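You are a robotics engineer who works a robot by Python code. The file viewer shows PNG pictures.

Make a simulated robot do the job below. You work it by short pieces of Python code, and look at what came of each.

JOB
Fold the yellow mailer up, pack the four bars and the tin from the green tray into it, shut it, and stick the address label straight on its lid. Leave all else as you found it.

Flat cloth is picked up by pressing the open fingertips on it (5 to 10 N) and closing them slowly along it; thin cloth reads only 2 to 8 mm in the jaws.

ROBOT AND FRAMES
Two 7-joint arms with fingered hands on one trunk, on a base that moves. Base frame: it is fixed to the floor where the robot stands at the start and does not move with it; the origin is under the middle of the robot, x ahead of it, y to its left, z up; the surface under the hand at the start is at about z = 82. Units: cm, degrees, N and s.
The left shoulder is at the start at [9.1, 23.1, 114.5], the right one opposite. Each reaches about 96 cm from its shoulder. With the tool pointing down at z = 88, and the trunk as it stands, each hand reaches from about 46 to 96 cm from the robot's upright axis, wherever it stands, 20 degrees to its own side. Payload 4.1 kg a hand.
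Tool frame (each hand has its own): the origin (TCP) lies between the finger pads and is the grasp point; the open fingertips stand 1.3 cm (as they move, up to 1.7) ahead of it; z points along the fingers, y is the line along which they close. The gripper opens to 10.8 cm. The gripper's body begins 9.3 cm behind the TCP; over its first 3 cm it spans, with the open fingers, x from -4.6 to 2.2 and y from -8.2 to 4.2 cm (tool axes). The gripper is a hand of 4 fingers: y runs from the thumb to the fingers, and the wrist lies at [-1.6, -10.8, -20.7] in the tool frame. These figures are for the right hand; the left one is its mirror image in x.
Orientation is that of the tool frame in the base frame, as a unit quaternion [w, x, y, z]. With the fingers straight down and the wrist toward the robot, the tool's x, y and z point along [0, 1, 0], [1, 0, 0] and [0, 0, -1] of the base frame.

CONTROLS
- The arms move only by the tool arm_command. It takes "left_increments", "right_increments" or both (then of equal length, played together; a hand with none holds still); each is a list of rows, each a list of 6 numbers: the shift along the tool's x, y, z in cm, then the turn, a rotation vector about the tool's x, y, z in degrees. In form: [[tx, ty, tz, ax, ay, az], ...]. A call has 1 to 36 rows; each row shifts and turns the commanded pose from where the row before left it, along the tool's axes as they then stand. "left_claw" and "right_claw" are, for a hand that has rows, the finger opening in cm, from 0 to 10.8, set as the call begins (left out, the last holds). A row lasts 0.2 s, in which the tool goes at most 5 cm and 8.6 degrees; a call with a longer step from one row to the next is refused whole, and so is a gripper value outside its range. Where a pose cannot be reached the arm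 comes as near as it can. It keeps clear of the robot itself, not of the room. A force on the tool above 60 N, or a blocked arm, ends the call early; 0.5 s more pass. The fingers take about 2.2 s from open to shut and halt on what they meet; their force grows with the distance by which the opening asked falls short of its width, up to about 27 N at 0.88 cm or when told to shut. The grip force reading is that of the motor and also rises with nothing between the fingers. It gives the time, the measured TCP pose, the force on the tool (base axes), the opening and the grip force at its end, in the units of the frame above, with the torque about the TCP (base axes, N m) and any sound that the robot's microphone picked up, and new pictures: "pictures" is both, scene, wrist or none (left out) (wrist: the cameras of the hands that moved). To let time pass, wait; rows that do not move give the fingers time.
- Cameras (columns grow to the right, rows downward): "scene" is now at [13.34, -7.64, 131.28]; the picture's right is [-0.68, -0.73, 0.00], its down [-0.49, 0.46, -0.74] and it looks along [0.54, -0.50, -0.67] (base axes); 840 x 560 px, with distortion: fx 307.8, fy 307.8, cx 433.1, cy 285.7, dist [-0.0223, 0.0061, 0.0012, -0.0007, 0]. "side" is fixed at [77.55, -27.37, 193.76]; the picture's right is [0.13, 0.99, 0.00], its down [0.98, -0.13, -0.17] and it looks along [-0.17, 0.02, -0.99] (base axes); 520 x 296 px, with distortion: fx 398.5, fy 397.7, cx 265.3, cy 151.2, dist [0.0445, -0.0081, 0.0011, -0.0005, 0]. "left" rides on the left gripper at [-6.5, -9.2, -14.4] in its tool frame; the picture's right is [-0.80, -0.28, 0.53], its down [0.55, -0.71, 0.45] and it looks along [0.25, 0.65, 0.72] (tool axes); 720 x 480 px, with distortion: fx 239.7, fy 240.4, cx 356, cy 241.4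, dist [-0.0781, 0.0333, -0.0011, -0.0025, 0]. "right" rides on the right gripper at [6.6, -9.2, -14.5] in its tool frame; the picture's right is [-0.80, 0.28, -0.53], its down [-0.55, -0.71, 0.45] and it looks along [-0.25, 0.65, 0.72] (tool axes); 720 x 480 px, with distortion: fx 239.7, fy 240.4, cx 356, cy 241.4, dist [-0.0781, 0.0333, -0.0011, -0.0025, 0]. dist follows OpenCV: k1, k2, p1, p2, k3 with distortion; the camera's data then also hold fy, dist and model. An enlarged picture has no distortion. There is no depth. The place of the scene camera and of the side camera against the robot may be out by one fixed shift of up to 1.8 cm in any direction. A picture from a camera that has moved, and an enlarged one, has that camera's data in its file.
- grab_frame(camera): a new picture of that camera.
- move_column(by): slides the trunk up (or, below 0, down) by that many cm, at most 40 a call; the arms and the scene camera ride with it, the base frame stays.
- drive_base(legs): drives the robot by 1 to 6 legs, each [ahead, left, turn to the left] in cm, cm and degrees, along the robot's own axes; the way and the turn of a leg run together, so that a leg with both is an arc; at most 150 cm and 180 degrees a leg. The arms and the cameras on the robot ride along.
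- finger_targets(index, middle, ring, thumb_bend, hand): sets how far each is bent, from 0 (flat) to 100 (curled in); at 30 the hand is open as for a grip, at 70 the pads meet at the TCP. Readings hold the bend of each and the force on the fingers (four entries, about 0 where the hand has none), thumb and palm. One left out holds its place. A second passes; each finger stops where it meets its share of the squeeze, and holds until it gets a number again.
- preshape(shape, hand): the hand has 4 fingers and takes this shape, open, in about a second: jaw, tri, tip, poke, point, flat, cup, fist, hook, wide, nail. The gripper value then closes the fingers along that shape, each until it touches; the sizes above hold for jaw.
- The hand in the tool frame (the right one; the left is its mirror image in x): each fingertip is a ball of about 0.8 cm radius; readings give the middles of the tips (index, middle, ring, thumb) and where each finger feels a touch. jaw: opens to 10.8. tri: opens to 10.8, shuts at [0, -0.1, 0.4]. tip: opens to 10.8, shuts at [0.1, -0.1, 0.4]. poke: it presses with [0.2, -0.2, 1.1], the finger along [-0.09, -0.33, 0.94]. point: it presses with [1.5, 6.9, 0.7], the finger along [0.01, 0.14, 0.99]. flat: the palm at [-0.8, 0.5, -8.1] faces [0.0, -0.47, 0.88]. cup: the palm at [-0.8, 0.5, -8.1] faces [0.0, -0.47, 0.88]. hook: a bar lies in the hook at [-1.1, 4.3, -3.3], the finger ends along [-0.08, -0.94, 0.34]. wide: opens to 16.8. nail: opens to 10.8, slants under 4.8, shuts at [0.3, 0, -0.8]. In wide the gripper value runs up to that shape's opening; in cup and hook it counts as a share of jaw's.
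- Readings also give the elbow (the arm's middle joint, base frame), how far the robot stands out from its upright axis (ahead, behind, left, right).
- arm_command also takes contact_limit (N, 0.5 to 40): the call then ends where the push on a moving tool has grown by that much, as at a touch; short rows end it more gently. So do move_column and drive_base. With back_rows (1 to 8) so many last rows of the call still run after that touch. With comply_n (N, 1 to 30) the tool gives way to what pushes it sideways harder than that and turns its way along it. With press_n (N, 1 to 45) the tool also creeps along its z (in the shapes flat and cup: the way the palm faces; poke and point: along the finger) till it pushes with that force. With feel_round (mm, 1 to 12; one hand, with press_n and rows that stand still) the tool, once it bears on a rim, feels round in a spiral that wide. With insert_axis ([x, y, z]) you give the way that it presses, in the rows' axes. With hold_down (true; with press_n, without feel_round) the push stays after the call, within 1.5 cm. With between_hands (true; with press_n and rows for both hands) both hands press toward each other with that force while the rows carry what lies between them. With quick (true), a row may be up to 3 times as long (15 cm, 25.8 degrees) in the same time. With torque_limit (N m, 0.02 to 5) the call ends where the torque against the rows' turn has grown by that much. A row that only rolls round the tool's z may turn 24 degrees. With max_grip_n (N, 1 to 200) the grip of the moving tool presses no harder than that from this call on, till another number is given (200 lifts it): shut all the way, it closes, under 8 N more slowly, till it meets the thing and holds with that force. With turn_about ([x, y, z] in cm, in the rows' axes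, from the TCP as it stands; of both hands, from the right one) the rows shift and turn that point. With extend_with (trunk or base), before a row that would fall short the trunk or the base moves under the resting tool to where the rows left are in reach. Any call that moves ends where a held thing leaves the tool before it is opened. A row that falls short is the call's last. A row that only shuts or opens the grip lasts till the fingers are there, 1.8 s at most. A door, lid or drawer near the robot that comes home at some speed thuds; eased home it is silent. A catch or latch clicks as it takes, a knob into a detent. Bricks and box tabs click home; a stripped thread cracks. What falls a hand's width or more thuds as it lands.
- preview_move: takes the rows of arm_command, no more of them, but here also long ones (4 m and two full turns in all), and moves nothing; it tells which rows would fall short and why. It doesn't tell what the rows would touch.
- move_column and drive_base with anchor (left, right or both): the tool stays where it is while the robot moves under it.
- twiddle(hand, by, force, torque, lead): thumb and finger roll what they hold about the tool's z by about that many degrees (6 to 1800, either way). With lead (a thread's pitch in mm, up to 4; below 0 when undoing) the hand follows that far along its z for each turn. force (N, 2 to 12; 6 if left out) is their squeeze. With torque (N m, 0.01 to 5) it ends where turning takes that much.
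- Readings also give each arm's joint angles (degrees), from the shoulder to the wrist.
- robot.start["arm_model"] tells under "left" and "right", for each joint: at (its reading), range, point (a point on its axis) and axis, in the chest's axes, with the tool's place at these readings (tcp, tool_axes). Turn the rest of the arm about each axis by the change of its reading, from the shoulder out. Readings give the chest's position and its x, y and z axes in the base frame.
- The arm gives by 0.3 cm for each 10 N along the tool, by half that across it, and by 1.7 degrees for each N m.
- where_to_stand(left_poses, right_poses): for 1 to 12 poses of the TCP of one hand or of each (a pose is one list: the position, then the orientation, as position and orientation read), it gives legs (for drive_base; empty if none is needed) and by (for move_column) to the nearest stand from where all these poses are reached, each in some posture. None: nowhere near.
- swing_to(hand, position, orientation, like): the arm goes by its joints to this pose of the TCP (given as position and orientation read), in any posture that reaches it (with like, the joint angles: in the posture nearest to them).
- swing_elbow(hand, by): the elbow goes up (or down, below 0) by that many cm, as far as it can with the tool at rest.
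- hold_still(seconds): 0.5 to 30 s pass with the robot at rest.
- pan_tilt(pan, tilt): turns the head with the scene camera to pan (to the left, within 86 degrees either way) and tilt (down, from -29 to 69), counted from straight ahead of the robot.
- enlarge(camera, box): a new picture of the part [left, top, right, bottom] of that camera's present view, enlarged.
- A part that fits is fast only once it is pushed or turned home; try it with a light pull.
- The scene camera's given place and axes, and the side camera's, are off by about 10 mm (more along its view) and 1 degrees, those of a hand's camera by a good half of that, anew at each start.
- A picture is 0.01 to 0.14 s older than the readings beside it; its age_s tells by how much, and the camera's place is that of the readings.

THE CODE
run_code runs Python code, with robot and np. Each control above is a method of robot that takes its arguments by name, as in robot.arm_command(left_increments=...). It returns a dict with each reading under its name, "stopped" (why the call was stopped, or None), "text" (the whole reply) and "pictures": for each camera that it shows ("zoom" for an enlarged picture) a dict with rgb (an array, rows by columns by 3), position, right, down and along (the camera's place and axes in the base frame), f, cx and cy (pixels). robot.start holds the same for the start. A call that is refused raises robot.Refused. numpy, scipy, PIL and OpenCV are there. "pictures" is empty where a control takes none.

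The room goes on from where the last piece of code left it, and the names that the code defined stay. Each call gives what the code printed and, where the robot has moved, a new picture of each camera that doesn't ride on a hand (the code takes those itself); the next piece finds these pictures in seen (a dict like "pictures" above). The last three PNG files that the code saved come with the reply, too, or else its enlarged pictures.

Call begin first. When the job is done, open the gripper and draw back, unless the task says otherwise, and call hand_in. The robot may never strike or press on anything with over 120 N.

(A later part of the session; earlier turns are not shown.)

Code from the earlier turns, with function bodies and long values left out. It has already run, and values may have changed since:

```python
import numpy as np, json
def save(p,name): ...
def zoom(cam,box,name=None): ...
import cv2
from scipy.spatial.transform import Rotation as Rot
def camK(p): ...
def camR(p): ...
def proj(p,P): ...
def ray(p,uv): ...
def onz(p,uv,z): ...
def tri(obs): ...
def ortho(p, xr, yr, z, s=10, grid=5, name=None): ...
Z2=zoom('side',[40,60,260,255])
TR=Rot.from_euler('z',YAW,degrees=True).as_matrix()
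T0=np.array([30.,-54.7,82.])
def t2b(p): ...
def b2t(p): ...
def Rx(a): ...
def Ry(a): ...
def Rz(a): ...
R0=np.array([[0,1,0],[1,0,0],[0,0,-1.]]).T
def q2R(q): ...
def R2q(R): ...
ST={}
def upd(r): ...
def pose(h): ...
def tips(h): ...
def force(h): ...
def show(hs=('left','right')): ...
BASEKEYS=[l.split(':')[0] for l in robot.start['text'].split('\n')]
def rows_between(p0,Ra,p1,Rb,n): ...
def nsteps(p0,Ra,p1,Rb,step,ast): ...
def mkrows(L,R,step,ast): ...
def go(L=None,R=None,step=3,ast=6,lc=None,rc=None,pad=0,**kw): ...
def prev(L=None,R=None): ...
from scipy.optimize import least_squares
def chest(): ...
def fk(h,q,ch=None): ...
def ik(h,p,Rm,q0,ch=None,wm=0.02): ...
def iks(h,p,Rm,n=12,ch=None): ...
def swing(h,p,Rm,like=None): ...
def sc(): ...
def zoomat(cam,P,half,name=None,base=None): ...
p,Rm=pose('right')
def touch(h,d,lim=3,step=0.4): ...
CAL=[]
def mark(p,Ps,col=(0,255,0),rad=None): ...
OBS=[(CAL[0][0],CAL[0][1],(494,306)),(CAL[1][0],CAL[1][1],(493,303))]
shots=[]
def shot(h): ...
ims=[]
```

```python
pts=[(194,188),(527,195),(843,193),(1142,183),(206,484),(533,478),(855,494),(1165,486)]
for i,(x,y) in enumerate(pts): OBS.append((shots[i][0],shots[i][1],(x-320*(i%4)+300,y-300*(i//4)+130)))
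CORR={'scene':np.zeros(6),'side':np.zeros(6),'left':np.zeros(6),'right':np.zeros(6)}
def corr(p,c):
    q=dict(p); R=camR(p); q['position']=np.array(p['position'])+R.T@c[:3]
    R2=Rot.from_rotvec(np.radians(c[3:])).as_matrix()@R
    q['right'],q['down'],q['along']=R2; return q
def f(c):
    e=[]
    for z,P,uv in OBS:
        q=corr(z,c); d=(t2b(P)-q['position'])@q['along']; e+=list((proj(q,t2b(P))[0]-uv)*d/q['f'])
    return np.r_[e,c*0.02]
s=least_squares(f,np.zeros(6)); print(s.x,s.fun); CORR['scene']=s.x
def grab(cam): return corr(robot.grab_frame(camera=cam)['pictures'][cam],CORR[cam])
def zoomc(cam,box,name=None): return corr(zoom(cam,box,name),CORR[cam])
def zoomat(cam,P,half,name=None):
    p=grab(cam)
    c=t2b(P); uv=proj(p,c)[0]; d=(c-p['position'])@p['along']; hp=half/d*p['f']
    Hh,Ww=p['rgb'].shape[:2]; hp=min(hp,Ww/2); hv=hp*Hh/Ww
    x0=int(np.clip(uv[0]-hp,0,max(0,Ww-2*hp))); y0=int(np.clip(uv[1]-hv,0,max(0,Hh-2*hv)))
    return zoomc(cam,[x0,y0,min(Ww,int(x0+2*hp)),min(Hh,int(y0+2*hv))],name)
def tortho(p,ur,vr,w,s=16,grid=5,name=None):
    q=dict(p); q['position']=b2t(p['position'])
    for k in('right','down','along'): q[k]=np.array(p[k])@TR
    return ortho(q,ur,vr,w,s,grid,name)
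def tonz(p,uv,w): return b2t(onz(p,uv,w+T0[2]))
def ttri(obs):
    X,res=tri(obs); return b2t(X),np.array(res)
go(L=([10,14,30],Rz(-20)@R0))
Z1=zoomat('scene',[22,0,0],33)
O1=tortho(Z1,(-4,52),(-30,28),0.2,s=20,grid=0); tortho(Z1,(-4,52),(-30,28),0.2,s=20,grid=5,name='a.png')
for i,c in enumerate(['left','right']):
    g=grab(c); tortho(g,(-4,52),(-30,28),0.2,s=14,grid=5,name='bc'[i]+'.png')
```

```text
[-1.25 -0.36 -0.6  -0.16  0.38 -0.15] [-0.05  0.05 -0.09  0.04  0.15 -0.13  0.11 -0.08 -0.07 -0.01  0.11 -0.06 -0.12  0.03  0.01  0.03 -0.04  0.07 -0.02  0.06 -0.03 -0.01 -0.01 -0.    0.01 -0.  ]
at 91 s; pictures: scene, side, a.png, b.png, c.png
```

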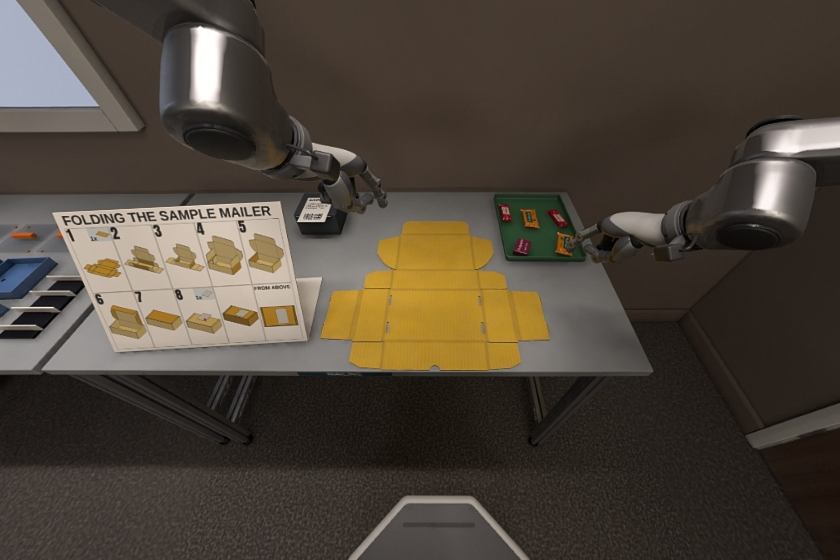

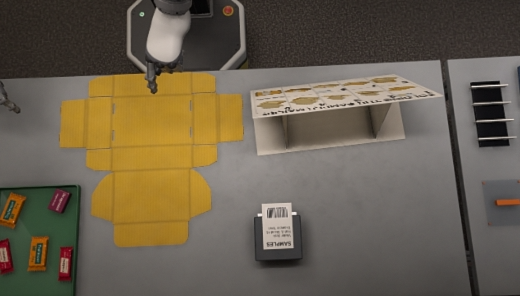

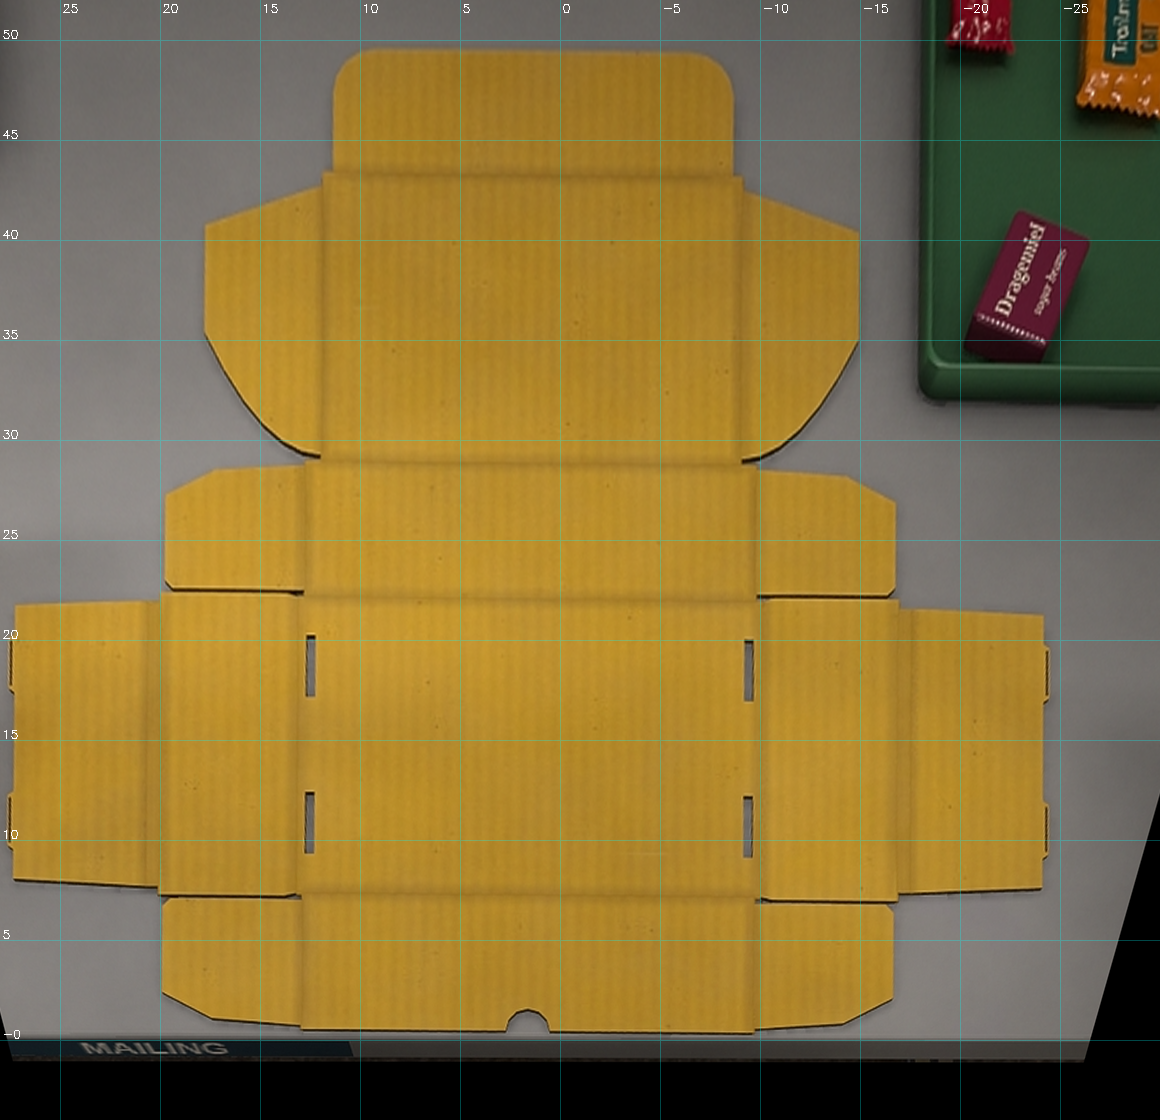

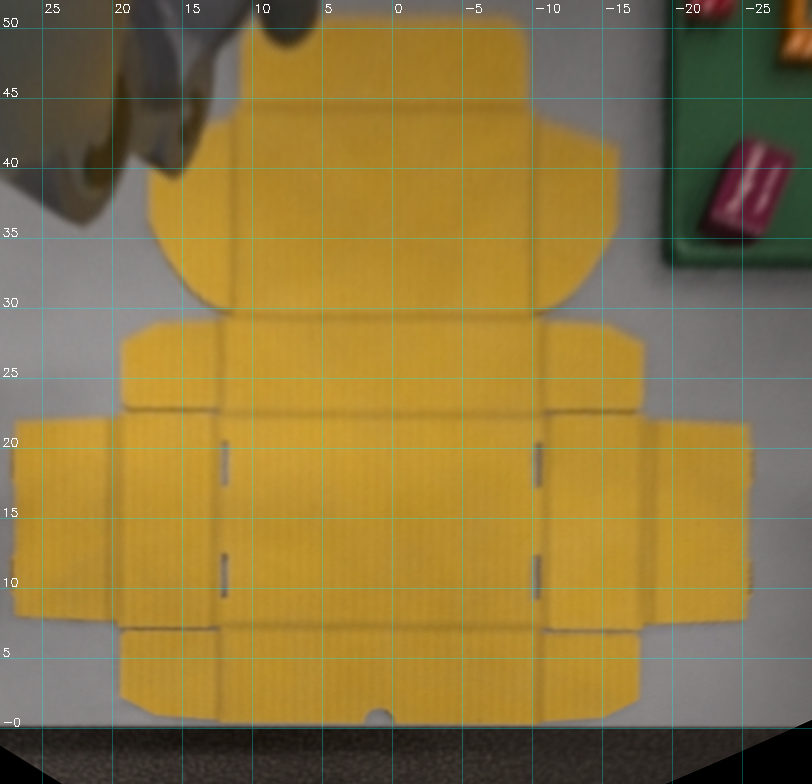

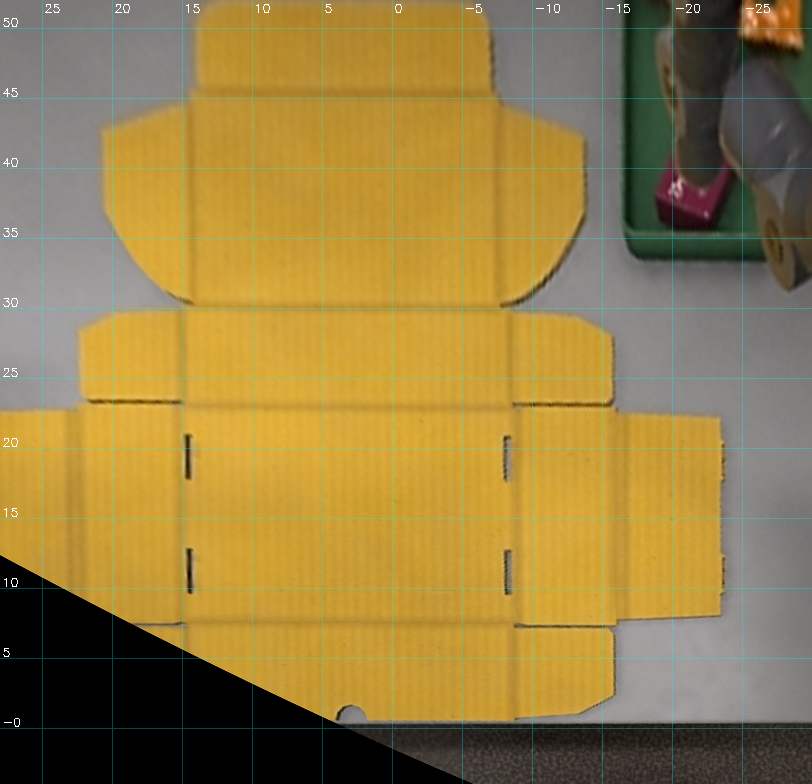

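```python
def ymask(im):
    im=im.astype(np.float32); y=(im[...,0]-im[...,2])/(im.sum(2)+10)
    return np.clip((y-0.08)/0.22,0,1).astype(np.float32)
UR=(-4,52);VR=(-30,28);SS=10
ref=ymask(tortho(Z1,UR,VR,0.2,s=SS,grid=0))
def corresp(g,mask=None):
    o=tortho(g,UR,VR,0.2,s=SS,grid=0); m=ymask(o); valid=(o.sum(2)>0).astype(np.uint8)
    valid=cv2.erode(valid,np.ones((15,15),np.uint8))
    valid[:220,450:]=0
    if mask is not None: valid*=mask
    W=np.eye(3,dtype=np.float32)
    for sg in(8,3,1.2):
        cc,W=cv2.findTransformECC(cv2.GaussianBlur(ref,(0,0),sg),cv2.GaussianBlur(m,(0,0),sg),W,cv2.MOTION_HOMOGRAPHY,(3,100,1e-6),valid,1)
    P=np.array([[u,v,0.2] for u in(3,14,28,40) for v in(-14,1,17)])
    px=np.c_[(VR[1]-P[:,1])*SS,(UR[1]-P[:,0])*SS].astype(np.float32)
    px2=cv2.perspectiveTransform(px[None],W)[0]
    P2=np.c_[UR[1]-px2[:,1]/SS,VR[1]-px2[:,0]/SS,np.full(len(P),0.2)]
    return P,proj(g,t2b(P2)),cc
views={'left':[],'right':[],'side':[]}
go(R=([10,-22,30],Rz(0)@R0),L=([10,16,32],Rz(-10)@R0)); upd(robot.hold_still(seconds=0.5))
for c in('left','right'): views[c].append(grab(c))
go(R=([12,-20,14],Rz(-15)@R0)); upd(robot.hold_still(seconds=0.5)); views['right'].append(grab('right'))
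go(R=([8,-30,25],Rz(0)@R0)); 
go(L=([14,15,30],Rz(10)@R0)); upd(robot.hold_still(seconds=0.5)); views['left'].append(grab('left'))
views['side'].append(Z2)
for c in views:
    data=[]
    for g in views[c]:
        P,uv,cc=corresp(g); print(c,cc); data.append((g,P,uv))
    def f(cv):
        e=[]
        for g,P,uv in data: e+=list((tonz(corr(g,cv),uv,0.2)-P)[:,:2].ravel())
        return np.r_[e,cv*0.1]
    s=least_squares(f,np.zeros(6)); print(c,s.x,np.abs(s.fun[:-6]).max(),np.abs(f(np.zeros(6))).max()); CORR[c]=s.x
ims=[tortho(corr(views[c][i],CORR[c]),UR,VR,0.2,s=10) for c,i in(('left',0),('left',1),('right',0),('right',1))]
save(np.vstack([np.hstack(ims[:2]),np.hstack(ims[2:])]),'a.png')
```

```text
left 0.9921239618881197
left 0.9966849547842394
left [ 1.49  1.53  1.16 -0.92  1.2   0.09] 2.316179961838883 4.0530002042732995
right 0.9985845408767572
right 0.9977099838422812
right [-3.89  2.89  3.14 -2.81 -3.22 -1.32] 5.296436832011512 14.441771831780194
side 0.9967285229222228
side [ 0.93  0.13  0.57 -0.23  0.05 -0.8 ] 0.09492274435545767 1.2140274047851616
at 100 s; pictures: scene, side, a.png
```

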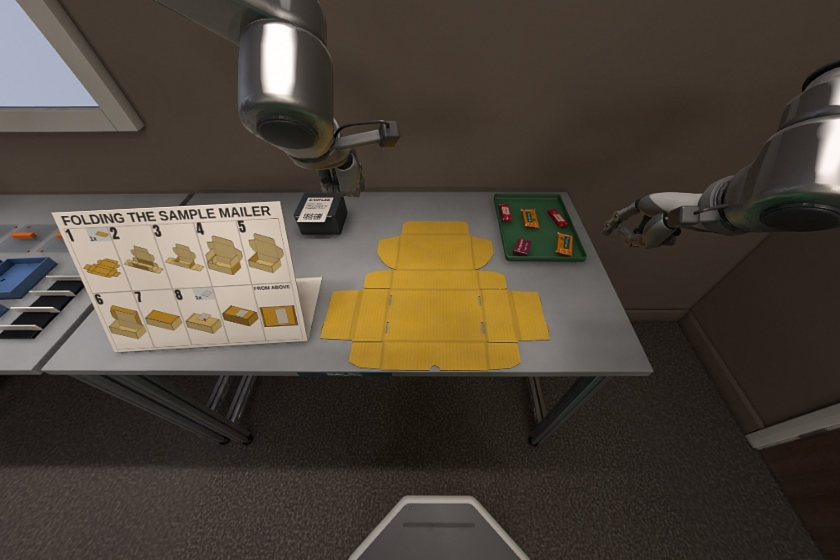

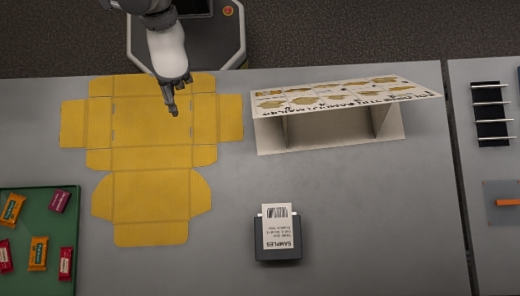

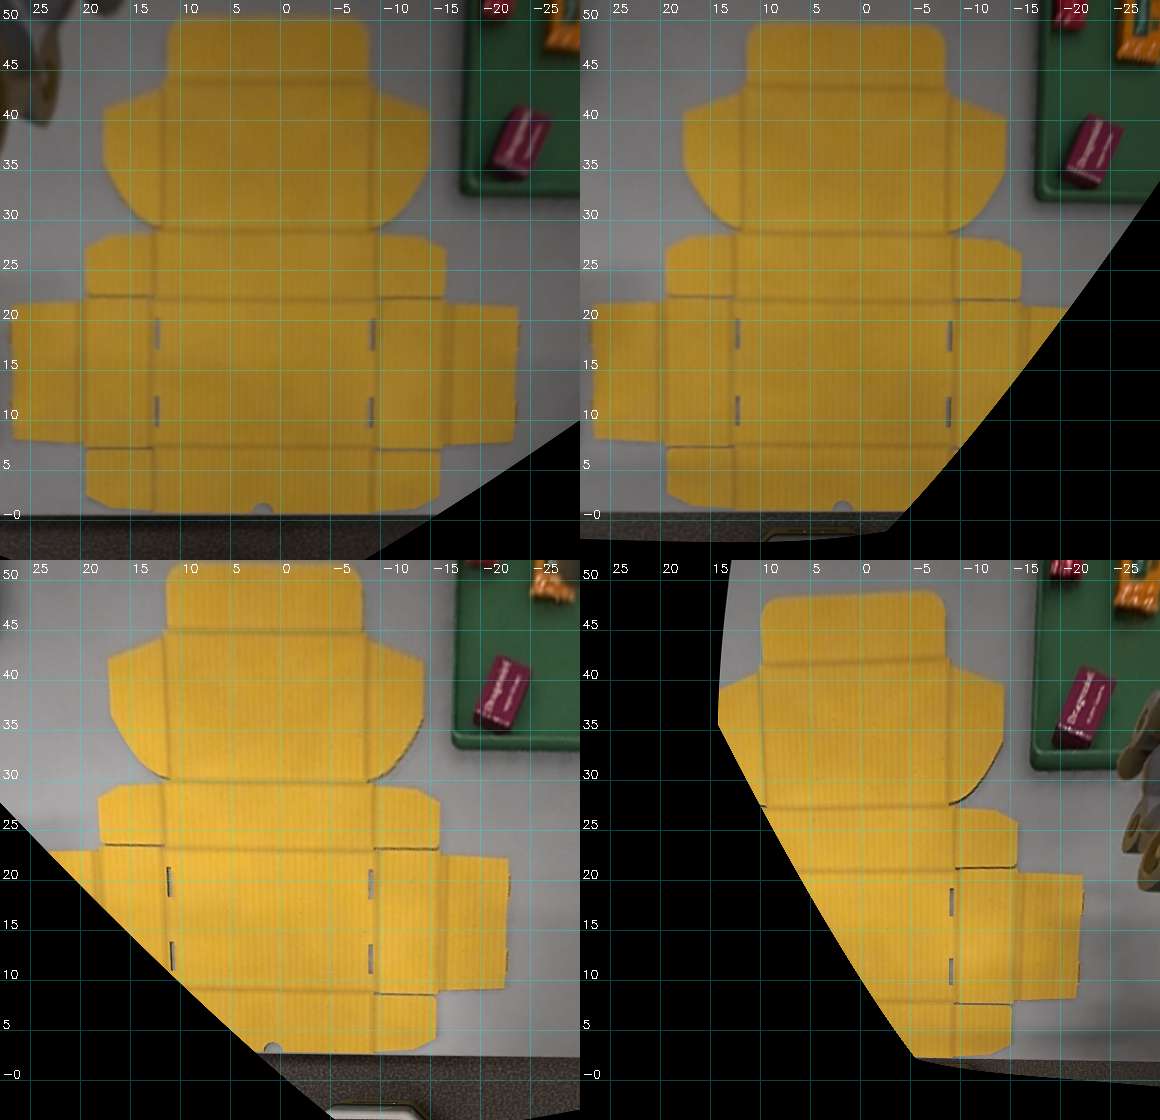

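```python
for c in ('left','right'):
    data=[]
    for g in views[c]:
        P,uv,cc=corresp(g); ok=(uv[:,0]>10)&(uv[:,0]<710)&(uv[:,1]>10)&(uv[:,1]<470); data.append((g,P[ok],uv[ok]))
    def f(cv):
        e=[]
        for g,P,uv in data: e+=list((tonz(corr(g,cv),uv,0.2)-P)[:,:2].ravel())
        return np.r_[e,cv*0.2]
    s=least_squares(f,np.zeros(6),loss='soft_l1',f_scale=0.2); print(c,s.x,np.abs(s.fun[:-6]).max(),np.abs(f(np.zeros(6))).max()); CORR[c]=s.x
# mailer model: origin at base centre (top face), a = ahead, b = left
DH,WH,HH=7.42,11.55,6.85
def hinge(pt,ax,ang):
    M=np.eye(4); Rm=Rot.from_rotvec(np.array(ax,float)*np.radians(ang)).as_matrix(); pt=np.array(list(pt)+[0.]); M[:3,:3]=Rm; M[:3,3]=pt-Rm@pt; return M
def mailer(m):
    g=lambda k:m.get(k,0.)
    B=np.eye(4); B[:3,:3]=Rz(g('yaw'))@Ry(g('pitch'))@Rx(g('roll')); B[:3,3]=[m['u'],m['v'],0.2+g('w')]
    out={}; TT={}
    def add(n,M,poly): 
        P=np.array([[a,b,0,1] for a,b in poly]); out[n]=(P@M.T)[:,:3]; TT[n]=M
    add('base',B,[(-DH,WH),(DH,WH),(DH,-WH),(-DH,-WH)])
    F=B@hinge((-DH,0),(0,1,0),g('F')); add('F',F,[(-DH,11.3),(-DH-6.8,11.3),(-DH-6.8,-11.3),(-DH,-11.3)])
    K=B@hinge((DH,0),(0,-1,0),g('B')); add('B',K,[(DH,11.3),(DH+HH,11.3),(DH+HH,-11.3),(DH,-11.3)])
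    a0=DH+HH; L=K@hinge((a0,0),(0,-1,0),g('L')); a1=a0+14.4; add('L',L,[(a0,10.45),(a1,10.45),(a1,-10.45),(a0,-10.45)])
    T=L@hinge((a1,0),(0,-1,0),g('T')); add('T',T,[(a1,10),(a1+4.4,10),(a1+5.7,9.4),(a1+6.2,8.2),(a1+6.2,-8.2),(a1+5.7,-9.4),(a1+4.4,-10),(a1,-10)])
    for s,n in((1,'l'),(-1,'r')):
        for w,M,sg in(('F',F,-1),('B',K,1)):
            E=M@hinge((0,s*11.3),(s,0,0),g(w+n)); add(w+n,E,[(sg*(DH+.25),s*11.3),(sg*(DH+.25),s*18.25),(sg*(DH+4.9),s*18.25),(sg*(DH+6.25),s*15.8),(sg*(DH+6.6),s*11.3)])
        W=L@hinge((0,s*10.45),(s,0,0),g('W'+n)); add('W'+n,W,[(a0+.15,s*10.45),(a0+.6,s*12),(a0+1.8,s*13.5),(a0+3.6,s*15),(a0+6.2,s*16.35),(a0+11.6,s*16.35),(a0+13.7,s*10.45)])
        Sd=B@hinge((0,s*WH),(s,0,0),g('S'+n)); add('S'+n,Sd,[(-7.5,s*WH),(-7.5,s*18.45),(7.5,s*18.45),(7.5,s*WH)])
        Sp=Sd@hinge((0,s*18.45),(s,0,0),g('P'+n)); add('P'+n,Sp,[(-7.1,s*18.45),(-7.1,s*19.15),(7.1,s*19.15),(7.1,s*18.45)])
        I=Sp@hinge((0,s*19.15),(s,0,0),g('I'+n)); add('I'+n,I,[(-7.1,s*19.15),(-6.85,s*25.7),(6.85,s*25.7),(7.1,s*19.15)])
    mailer.T=TT
    return out
def overlay(p,m,name=None,col=(0,255,255),only=None):
    im=np.ascontiguousarray(p['rgb'].copy())
    for n,P in mailer(m).items():
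        if only and n not in only: continue
        uv=proj(p,t2b(P))
        if np.abs(uv).max()<4000: cv2.polylines(im,[np.round(uv*8).astype(np.int32)],True,col,1,cv2.LINE_AA,3)
    if name: save(im,name)
    return im
M=dict(u=14.62,v=1.5,yaw=-0.45)
overlay(Z1,M,'a.png'); overlay(corr(views['right'][0],CORR['right']),M,'b.png'); overlay(corr(views['left'][0],CORR['left']),M,'c.png')
```

```text
left [-0.12 -0.2   0.81  0.88 -0.29 -0.52] 0.09073415315484468 1.281440734865221
right [-0.13  0.6   0.67  0.9  -0.02  0.01] 0.14297929372595775 2.3631973266230233
at 100 s; pictures: a.png, b.png, c.png
```

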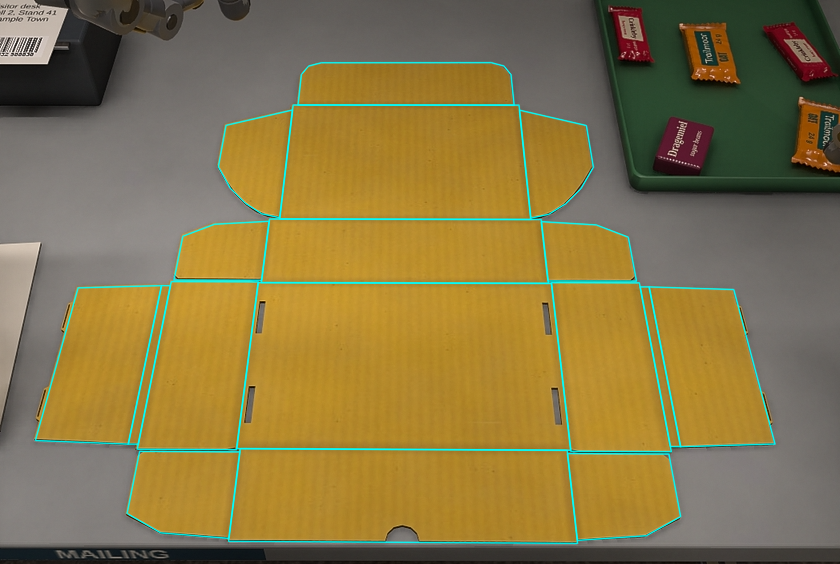

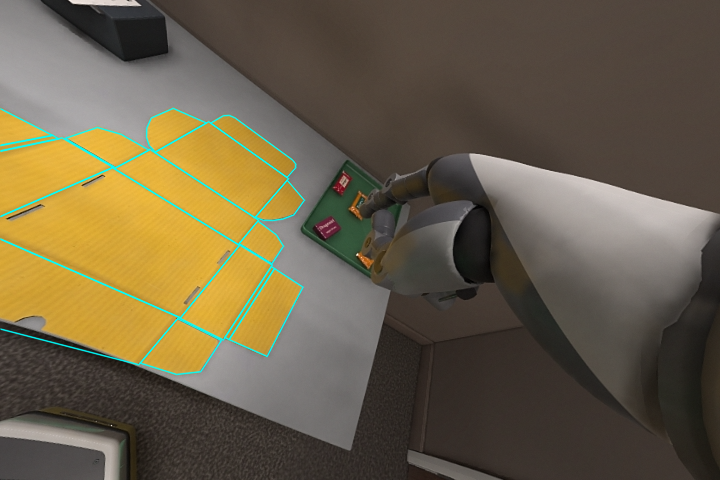

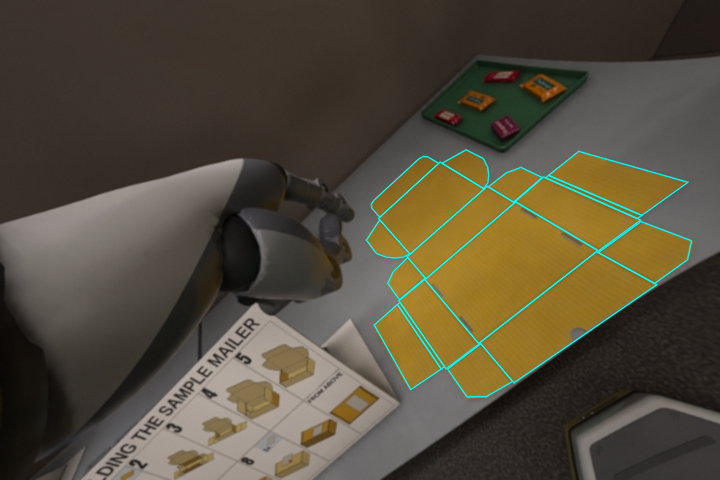

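```python
print(chest()[0])
for yaw in(0,-45,-90,-120):
    for q0 in([80,50,-80,114,-120,66,-100],[70,50,-90,125,30,-71,90]):
        q,e=ik('left',np.array([9,0,1.5]),Rz(yaw)@R0,np.array(q0,float)); pts=fk('left',q)[2]
        print(yaw,q.round(0),round(e,2),'elbow',pts[3],'j5',pts[4],'j6',pts[5])
```

```text
[-41.89   0.15  41.86]
0 [  91.   25. -107.  107. -137.   71.  -60.] 0.0 elbow [ 5.28 25.87 44.  ] j5 [ 6.56 16.81 37.85] j6 [-1.82  1.62 22.2 ]
0 [ 57.  30. -89. 120.  18. -92. 105.] 0.0 elbow [-1.7  35.52 24.41] j5 [-1.63 24.97 21.24] j6 [-1.82  1.62 22.19]
-45 [  75.   40.  -92.  107. -137.   44. -122.] 0.0 elbow [ 2.   38.32 37.76] j5 [ 5.99 29.03 33.36] j6 [ 2.5   8.8  22.19]
-45 [ 46.  38. -75. 120.  25. -64.  50.] 0.0 elbow [-6.68 41.57 21.43] j5 [-3.9 31.1 19.4] j6 [ 2.49  8.79 22.19]
-90 [ 106.   22. -135.   93. -138.  -14. -123.] 0.0 elbow [ 4.3  22.24 52.92] j5 [ 9.54 17.15 44.67] j6 [10.62 10.83 22.19]
-90 [ 50.  39. -68. 113.  68. -54. -13.] 0.0 elbow [-4.53 41.56 24.49] j5 [ 0.12 31.68 22.98] j6 [10.62 10.82 22.19]
-120 [ 108.   14. -141.   83. -152.  -37. -128.] 0.0 elbow [ 3.78 16.55 52.42] j5 [10.03 12.   44.57] j6 [15.82  8.56 22.19]
-120 [ 58.  35. -69. 102.  95. -63. -52.] 0.0 elbow [-1.02 38.05 27.63] j5 [ 4.49 28.64 26.02] j6 [15.82  8.56 22.19]
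at 100 s; pictures: none, as the robot has not moved
```

```python
gs=grab('scene'); gd=grab('side')
print('stand top right',ttri([(gs,(280,201)),(gd,(251,119))]))
print('stand top left',ttri([(gs,(52,212)),(gd,(445,96))]))
print('stand foot',tonz(gd,[(257,156),(405,139),(250,90)],0))
print('stand foot',tonz(gs,[(305,341),(321,278)],0))
print('tray',tonz(gs,[(502,260),(586,260),(494,194),(562,194)],1.5))
print('table',tonz(gs,[(652,372),(567,192),(46,370)],0))
print('label',ttri([(gs,(297,222)),(gd,(291,203))]),ttri([(gs,(324,222)),(gd,(262,204))]))
```

```text
stand top right (array([22.43, 30.7 , 26.54]), array([0.21, 0.21]))
stand top left (array([19.55, 73.08, 26.67]), array([0.03, 0.03]))
stand foot [[26.46 31.02  0.  ]
 [23.62 73.1   0.  ]
 [ 6.89 29.87  0.  ]]
stand foot [[ 7.43 30.76  0.  ]
 [26.23 31.6   0.  ]]
tray [[ 31.13 -16.42   1.5 ]
 [ 31.08 -39.07   1.5 ]
 [ 62.   -18.17   1.5 ]
 [ 61.99 -40.92   1.5 ]]
table [[ -0.11 -43.63   0.  ]
 [ 65.46 -44.05   0.  ]
 [  0.44  84.83   0.  ]]
label (array([40.37, 39.44,  7.36]), array([0.08, 0.08])) (array([40.27, 31.94,  7.36]), array([0.08, 0.08]))
at 100 s; pictures: none, as the robot has not moved
```

```python
upd(robot.preshape(shape='jaw',hand='left'))
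RL=Rz(-55)@R0
print(prev(L=[([16,5,25],RL),([16,3,1.5],RL),([9,-1,1.5],RL)]))
go(L=[([16,5,25],RL),([16.5,3,4],RL)],lc=8); show('left'); print(ST['left_joint angles'],b2t(ST['left_elbow']))
touch('left',[0,0,-3.5],3); show('left'); print(tips('left'))
```

```text
every row is in reach
left fingertips at the last pose, as now bent (base frame): [[41.0, -62.4, 83.1], [42.5, -61.1, 83.0], [44.1, -60.4, 83.4], [36.5, -51.0, 83.3]]
L p [16.39  3.07  3.92] z [-0.01  0.   -1.  ] y [ 0.57 -0.82 -0.01] F [-0.4  -0.04  0.8 ] open 8.25 ff [0.0, 0.0, 0.0, 0.1, 0.1, 0.1]
  >> left joints allow a turn about the tool's z of: [0.0, 0.0]
[77.4, 44.8, -94.6, 92.1, -104.6, 28.3, -163.8] [ 1.3  40.43 40.34]
L p [16.47  3.07  1.64] z [-0.01 -0.   -1.  ] y [ 0.57 -0.82 -0.  ] F [0.24 0.63 0.5 ] open 8.24 ff [0.1, 0.5, 0.0, 0.0, 0.0, 0.0]
STOPPED stopped in row 8 (left hand): the force on the tool changed by as much as was asked; the commanded pose now lies on the row's line, as far along as the tool got
  >> left_touch: [-, [1.51, 4.81, 1.27], -, -]
  >> left joints allow a turn about the tool's z of: [0.0, 0.0]
  >> stopped in row 8 (left hand): the force on the tool changed by as much as was asked; the commanded pose now lies on the row's line, as far along as the tool got
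[[18.5  -1.4   1.14]
 [20.05 -0.32  1.29]
 [21.39  0.72  1.69]
 [14.14  7.29  1.31]]
at 108 s; pictures: scene, side
```

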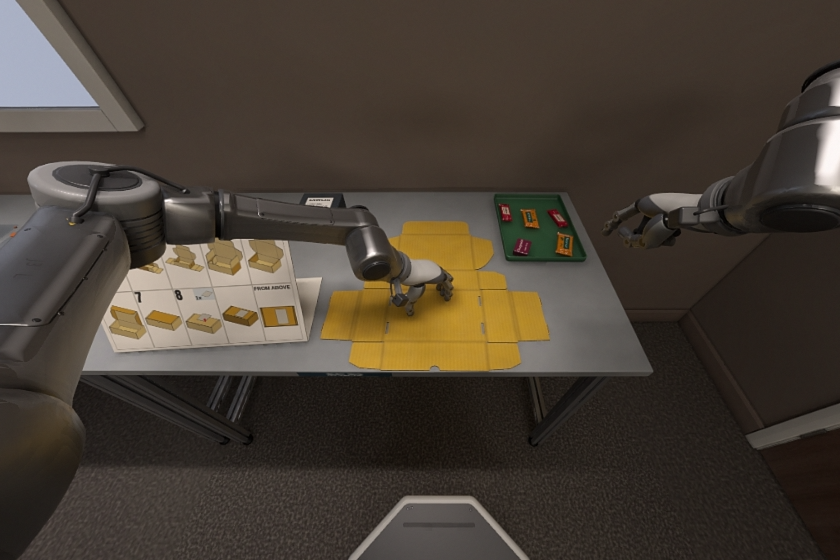

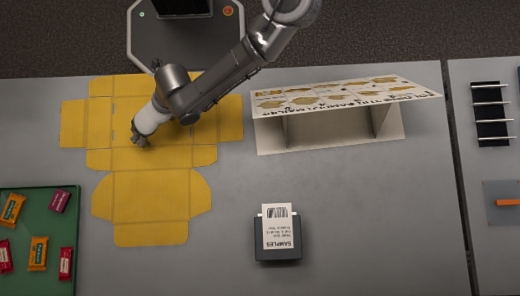

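```python
def q(h): print(h,'q',ST[h+'_joint angles'],'elbow',b2t(ST[h+'_elbow']))
_show=show
def show(hs=('left','right')):
    if isinstance(hs,str): hs=(hs,)
    for h in hs:
        p,R=pose(h)
        print(h[0].upper(),'p',p,'z',R[:,2],'y',R[:,1],'F',force(h),'open',ST[h+'_opening'],'ff',ST[h+'_finger forces'],'q',np.round(ST[h+'_joint angles']).astype(int).tolist())
    for line in ST['text'].split('\n'):
        key=line.split(':')[0]
        if key not in BASEKEYS and 'joints allow' not in line: print('  >>',line)
go(L=(None,None),pad=5,press_n=6); show('left')
p,_=pose('left')
go(L=(p+[-6.5,-3,0],None),step=0.5,press_n=6,hold_down=True); show('left'); print(tips('left'))
M.update(u=M['u']-6.5,v=M['v']-3)
z=zoomat('scene',[15,-2,0],33); overlay(z,M,'a.png')
```

```text
L p [16.52  3.01  1.56] z [-0. -0. -1.] y [ 0.57 -0.82  0.  ] F [-0.37 -0.34  6.6 ] open 7.46 ff [0.0, 5.3, 0.1, 0.0, 1.0, 0.0] q [75, 43, -95, 90, -106, 27, -164]
  >> left_mean force: [0.02, -0.13, 5.64]
  >> left_touch: [-, [1.34, 4.57, 1.36], -, [0.12, -4.79, 1.29]]
  >> right_mean force: [0.02, 0.0, -0.17]
L p [9.99 0.03 1.54] z [ 0.   -0.01 -1.  ] y [ 0.58 -0.82  0.01] F [1.96 1.5  6.2 ] open 8.06 ff [0.0, 6.0, 0.0, 0.0, 0.0, 0.1] q [72, 42, -89, 102, -126, 37, -143]
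  >> left_still pressing with: 6
  >> left_touch: [-, [1.21, 4.84, 1.26], -, -]
[[12.01 -4.34  1.17]
 [13.55 -3.37  1.23]
 [14.92 -2.3   1.64]
 [ 7.74  4.16  1.17]]
at 113 s; pictures: scene, side, a.png
```

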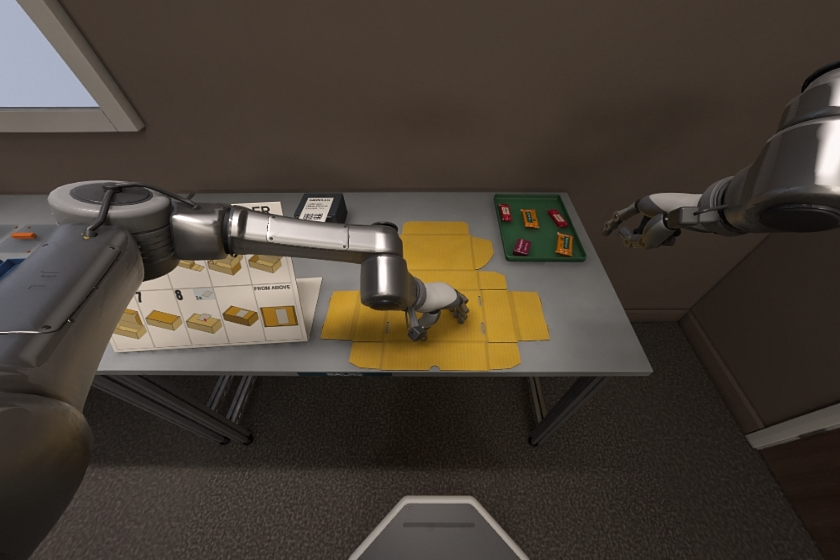

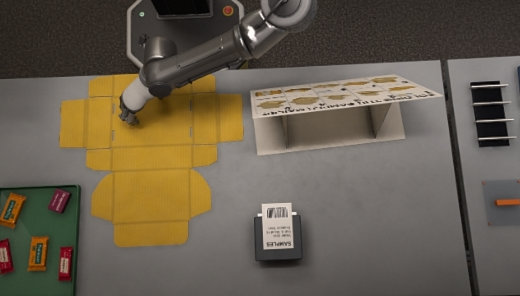

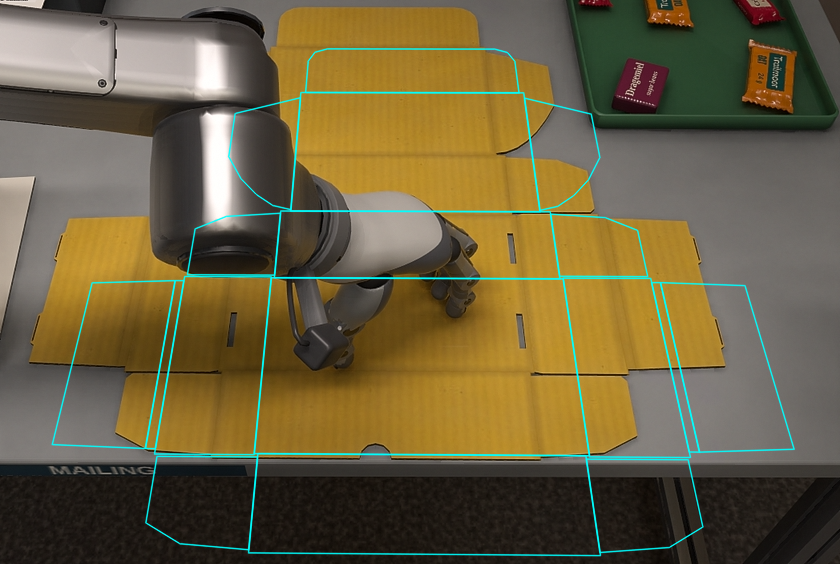

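```python
M.update(u=14.62,v=1.5)
go(L=([14.5,2,5],None))
upd(robot.preshape(shape='wide',hand='left'))
go(L=(None,None),lc=15,pad=3); print(ST['left_fingertips'])
go(L=([14.0,2,1.8],None))
touch('left',[0,0,-3.5],3); show('left'); print(tips('left'))
go(L=(None,None),pad=5,press_n=7); show('left')
p,_=pose('left')
go(L=(p+[-3,-1.5,0],None),step=0.4,press_n=7,hold_down=True); show('left'); print(tips('left'))
z=zoomat('scene',[15,-2,0],33); overlay(z,M,'a.png')
```

```text
[[-0.9, 8.2, -1.08], [0.97, 8.28, -1.06], [2.74, 8.22, -1.39], [0.96, -8.14, -1.1]]
L p [14.08  1.9   0.06] z [-0. -0. -1.] y [ 0.57 -0.82  0.  ] F [-0.18  0.79  1.2 ] open 15.0 ff [0.0, 0.9, 0.0, 0.1, 0.0, 0.0] q [73, 42, -93, 94, -116, 29, -155]
  >> left_touch: [-, [1.41, 8.58, -0.18], -, -]
  >> stopped in row 6 (left hand): the force on the tool changed by as much as was asked; the commanded pose now lies on the row's line, as far along as the tool got
[[18.05 -5.33  1.15]
 [19.71 -4.33  1.08]
 [21.05 -3.26  1.45]
 [10.2   9.12  1.15]]
L p [14.09  1.88 -0.01] z [ 0.01 -0.01 -1.  ] y [ 0.57 -0.82  0.01] F [-2.17  0.59  6.7 ] open 14.99 ff [0.1, 5.9, 0.0, 0.0, 1.1, 0.0] q [73, 42, -93, 94, -117, 29, -155]
  >> left_mean force: [-0.81, 0.95, 5.32]
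  >> left_touch: [-, [1.23, 8.57, -0.13], -, [1.04, -8.26, -0.47]]
  >> right_mean force: [-0.12, -0.06, 0.03]
L p [11.16  0.4   0.  ] z [ 0.01 -0.01 -1.  ] y [ 0.58 -0.82  0.01] F [3.28 1.33 7.2 ] open 15.02 ff [0.1, 5.8, 0.0, 0.0, 1.9, 0.1] q [71, 42, -90, 99, -126, 34, -146]
  >> left_still pressing with: 7
  >> left_touch: [-, [1.16, 8.65, -0.23], -, [1.05, -8.25, -0.37]]
[[15.15 -6.81  1.16]
 [16.67 -5.65  1.12]
 [18.13 -4.72  1.47]
 [ 7.23  7.81  0.98]]
at 124 s; pictures: scene, side, a.png
```

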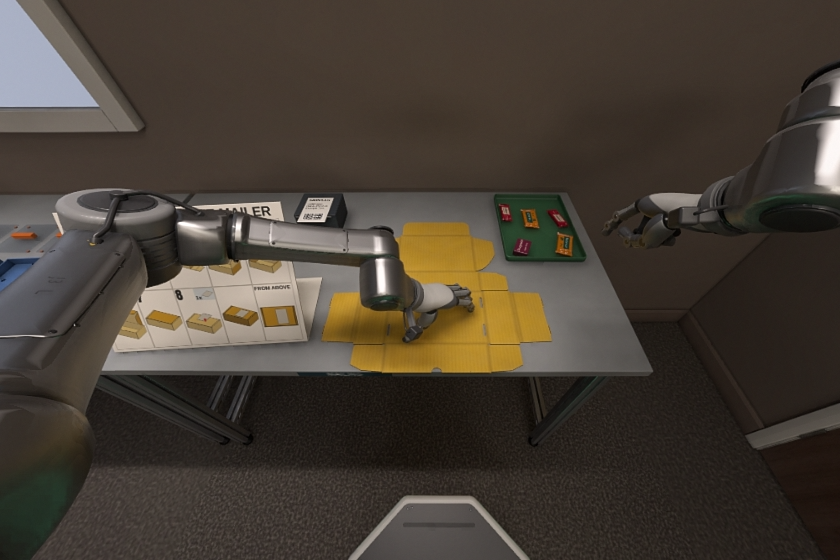

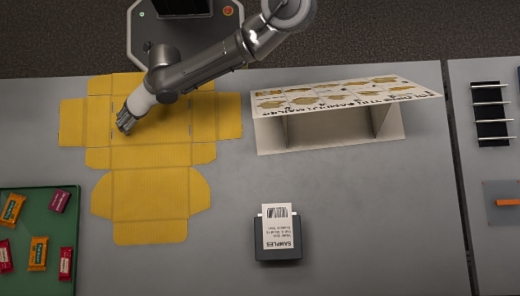

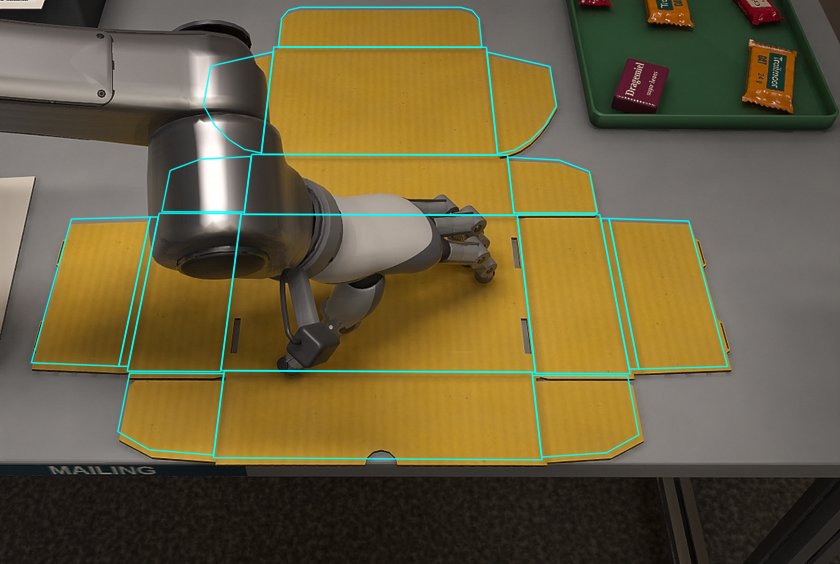

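```python
go(L=([11,2,8],None))
upd(robot.preshape(shape='flat',hand='left')); print(ST['left_fingertips'],ST['left_bend'])
upd(robot.finger_targets(index=8,middle=2,ring=6,hand='left')); print(ST['left_fingertips'],ST['left_bend'],ST['left_shape'])
upd(robot.hold_still(seconds=0.5));print(ST['left_fingertips'],ST['left_bend'],ST['left_shape'])
z=zoomat('scene',[15,-2,5],20,'a.png')
```

```text
[[-1.22, 10.33, -2.54], [1.06, 11.18, -1.91], [3.42, 10.44, -2.47], [-1.28, 4.81, -2.36]] [1.0, 2.0, 2.0, 21.0]
[[-1.08, 9.47, -1.61], [1.09, 11.18, -1.81], [3.42, 9.99, -2.08], [-1.44, 5.21, -2.72]] [8.0, 2.0, 5.0, 30.0] fingers
[[-1.08, 9.47, -1.61], [1.09, 11.18, -1.81], [3.45, 9.77, -1.94], [-1.44, 5.21, -2.72]] [8.0, 2.0, 6.0, 30.0] fingers
at 127 s; pictures: scene, side, a.png
```

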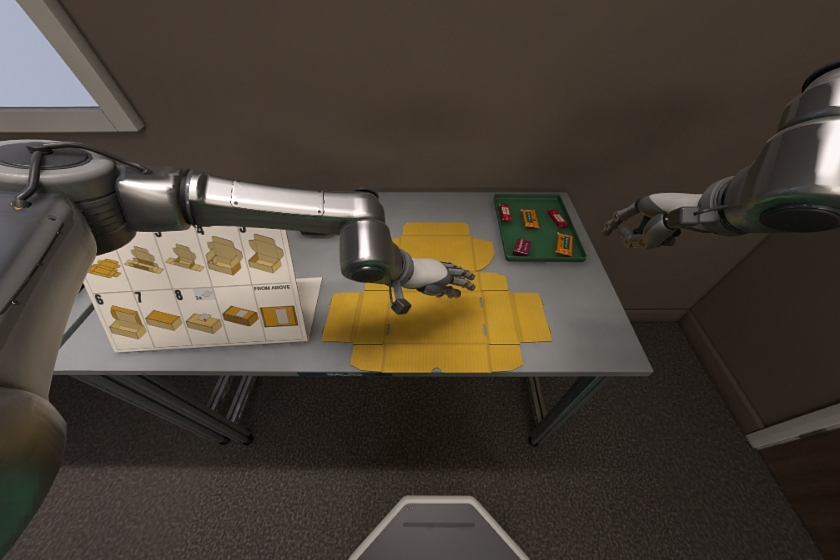

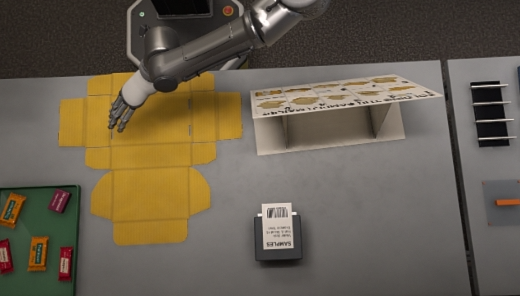

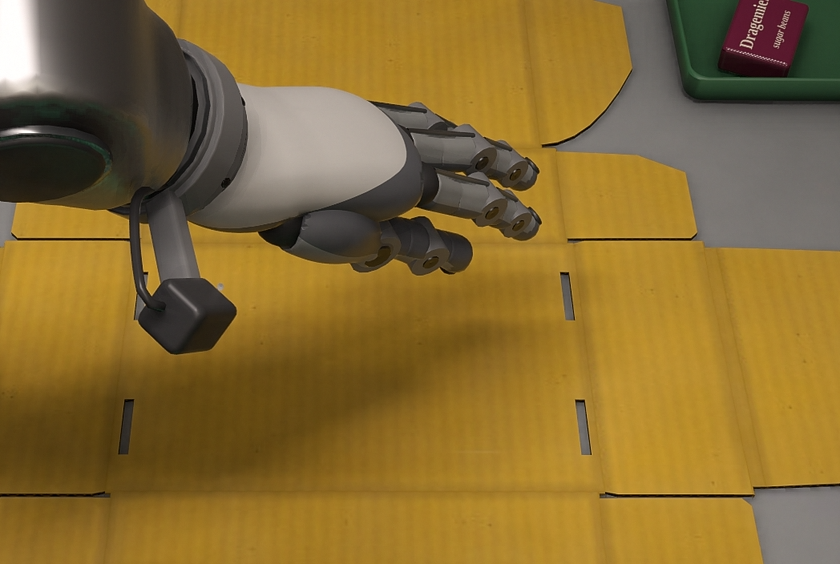

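```python
def at(P,Rm,pt): return (np.array(P,float)-Rm@np.array(pt,float),Rm)
RL=Rz(-50)@R0
PTF=[1.1,10.1,-1.8]
go(L=[at([18,1,6],RL,PTF),at([18,1,2.2],RL,PTF)])
touch('left',[0,0,-2.5],3); show('left'); print(tips('left'))
go(L=(None,None),pad=5,press_n=5); show('left')
p,_=pose('left')
go(L=(p+[-3,-1.5,0],None),step=0.4,press_n=5,hold_down=True); show('left'); print(tips('left'))
z=zoomat('scene',[15,-2,0],33); overlay(z,M,'a.png')
```

```text
L p [11.05  7.8  -0.69] z [ 0.01 -0.01 -1.  ] y [ 0.63 -0.77  0.01] F [ 0.87 -0.62  1.4 ] open 2.84 ff [1.4, 0.1, 0.0, 0.1, 0.1, 0.1] q [68, 51, -90, 104, -128, 32, -146]
  >> left_touch: [[-1.21, 9.36, -1.0], -, -, -]
  >> stopped in row 6 (left hand): the force on the tool changed by as much as was asked; the commanded pose now lies on the row's line, as far along as the tool got
[[16.06 -0.18  0.97]
 [18.98 -0.14  1.22]
 [19.97  2.31  1.16]
 [13.23  2.87  2.07]]
L p [10.9   8.04 -0.9 ] z [ 0. -0. -1.] y [ 0.63 -0.77  0.  ] F [-0.59  0.85  1.8 ] open 3.18 ff [0.2, 2.1, 0.1, 0.1, 0.1, 0.0] q [67, 51, -90, 104, -128, 32, -146]
  >> left_mean force: [-0.12, 0.2, 2.85]
  >> left_touch: [-, [1.08, 11.2, -1.21], -, -]
  >> right_mean force: [0.06, 0.13, 0.0]
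L p [ 8.1   6.56 -0.95] z [ 0.01 -0.01 -1.  ] y [ 0.64 -0.77  0.01] F [-0.21  2.09  3.6 ] open 3.0 ff [3.3, 0.5, 0.1, 0.0, 0.0, 0.0] q [64, 50, -87, 109, -135, 38, -140]
  >> left_still pressing with: 5
  >> left_touch: [[-1.82, 9.52, -1.15], [1.08, 11.16, -1.03], -, -]
[[12.68 -1.93  0.83]
 [16.03 -1.37  1.  ]
 [17.01  1.21  1.02]
 [10.3   1.66  1.84]]
at 135 s; pictures: scene, side, a.png
```

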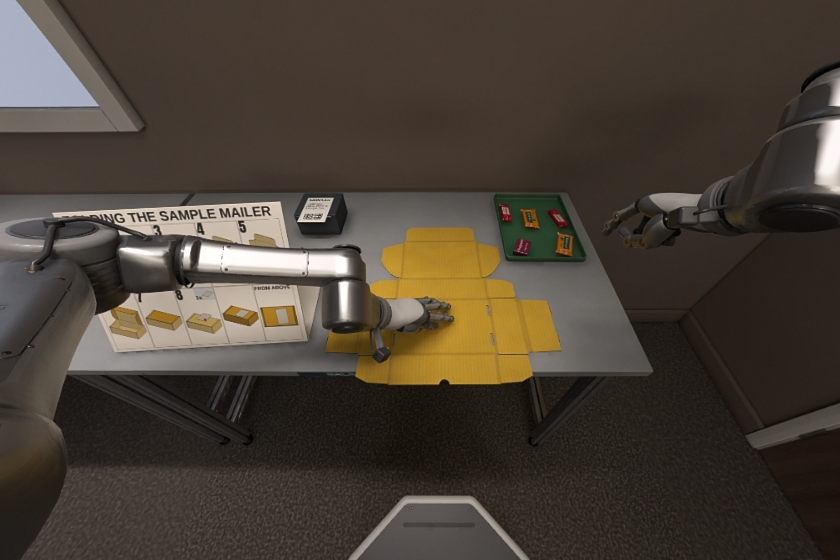

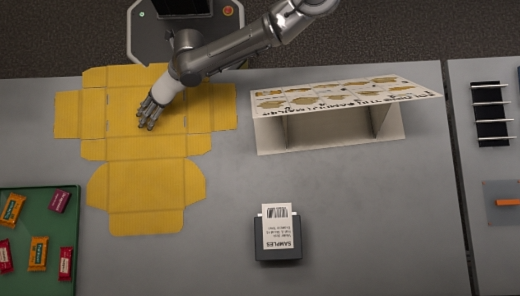

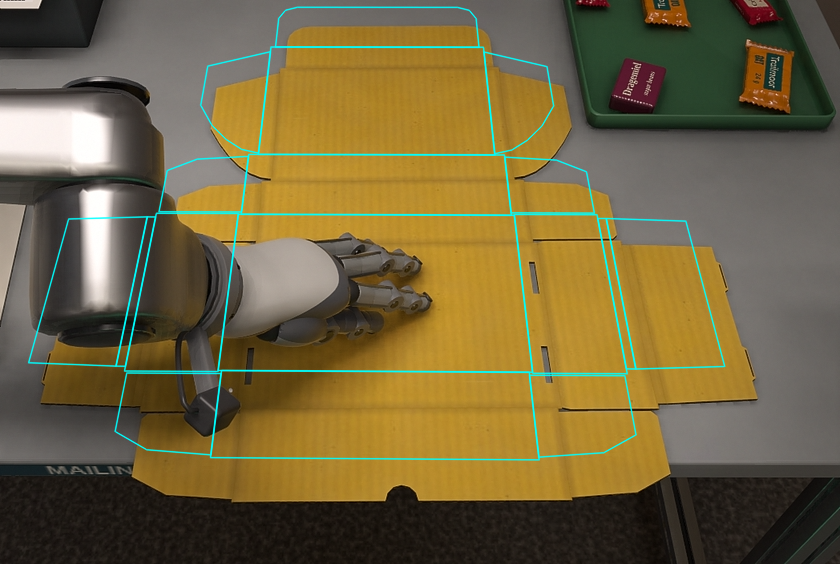

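```python
p,_=pose('left')
go(L=(p+[-3.9,-2.5,0],None),step=0.4,press_n=5); show('left')
p,_=pose('left'); go(L=(p+[0,0,6],None))
M.update(u=7.5,v=-3.0,yaw=0)
z=zoomat('scene',[12,-3,0],33); overlay(z,M,'a.png'); tortho(z,(-10,45),(-32,26),0.2,s=16,name='b.png')
```

```text
L p [ 4.1   3.99 -1.  ] z [ 0.01 -0.01 -1.  ] y [ 0.64 -0.77  0.02] F [-0.96  2.62  6.1 ] open 3.08 ff [1.9, 3.1, 0.3, 0.0, 0.0, 0.0] q [61, 47, -84, 116, -142, 46, -133]
  >> left_touch: [[-0.85, 9.61, -1.22], [1.19, 11.21, -1.07], -, -]
at 138 s; pictures: scene, side, a.png, b.png
```

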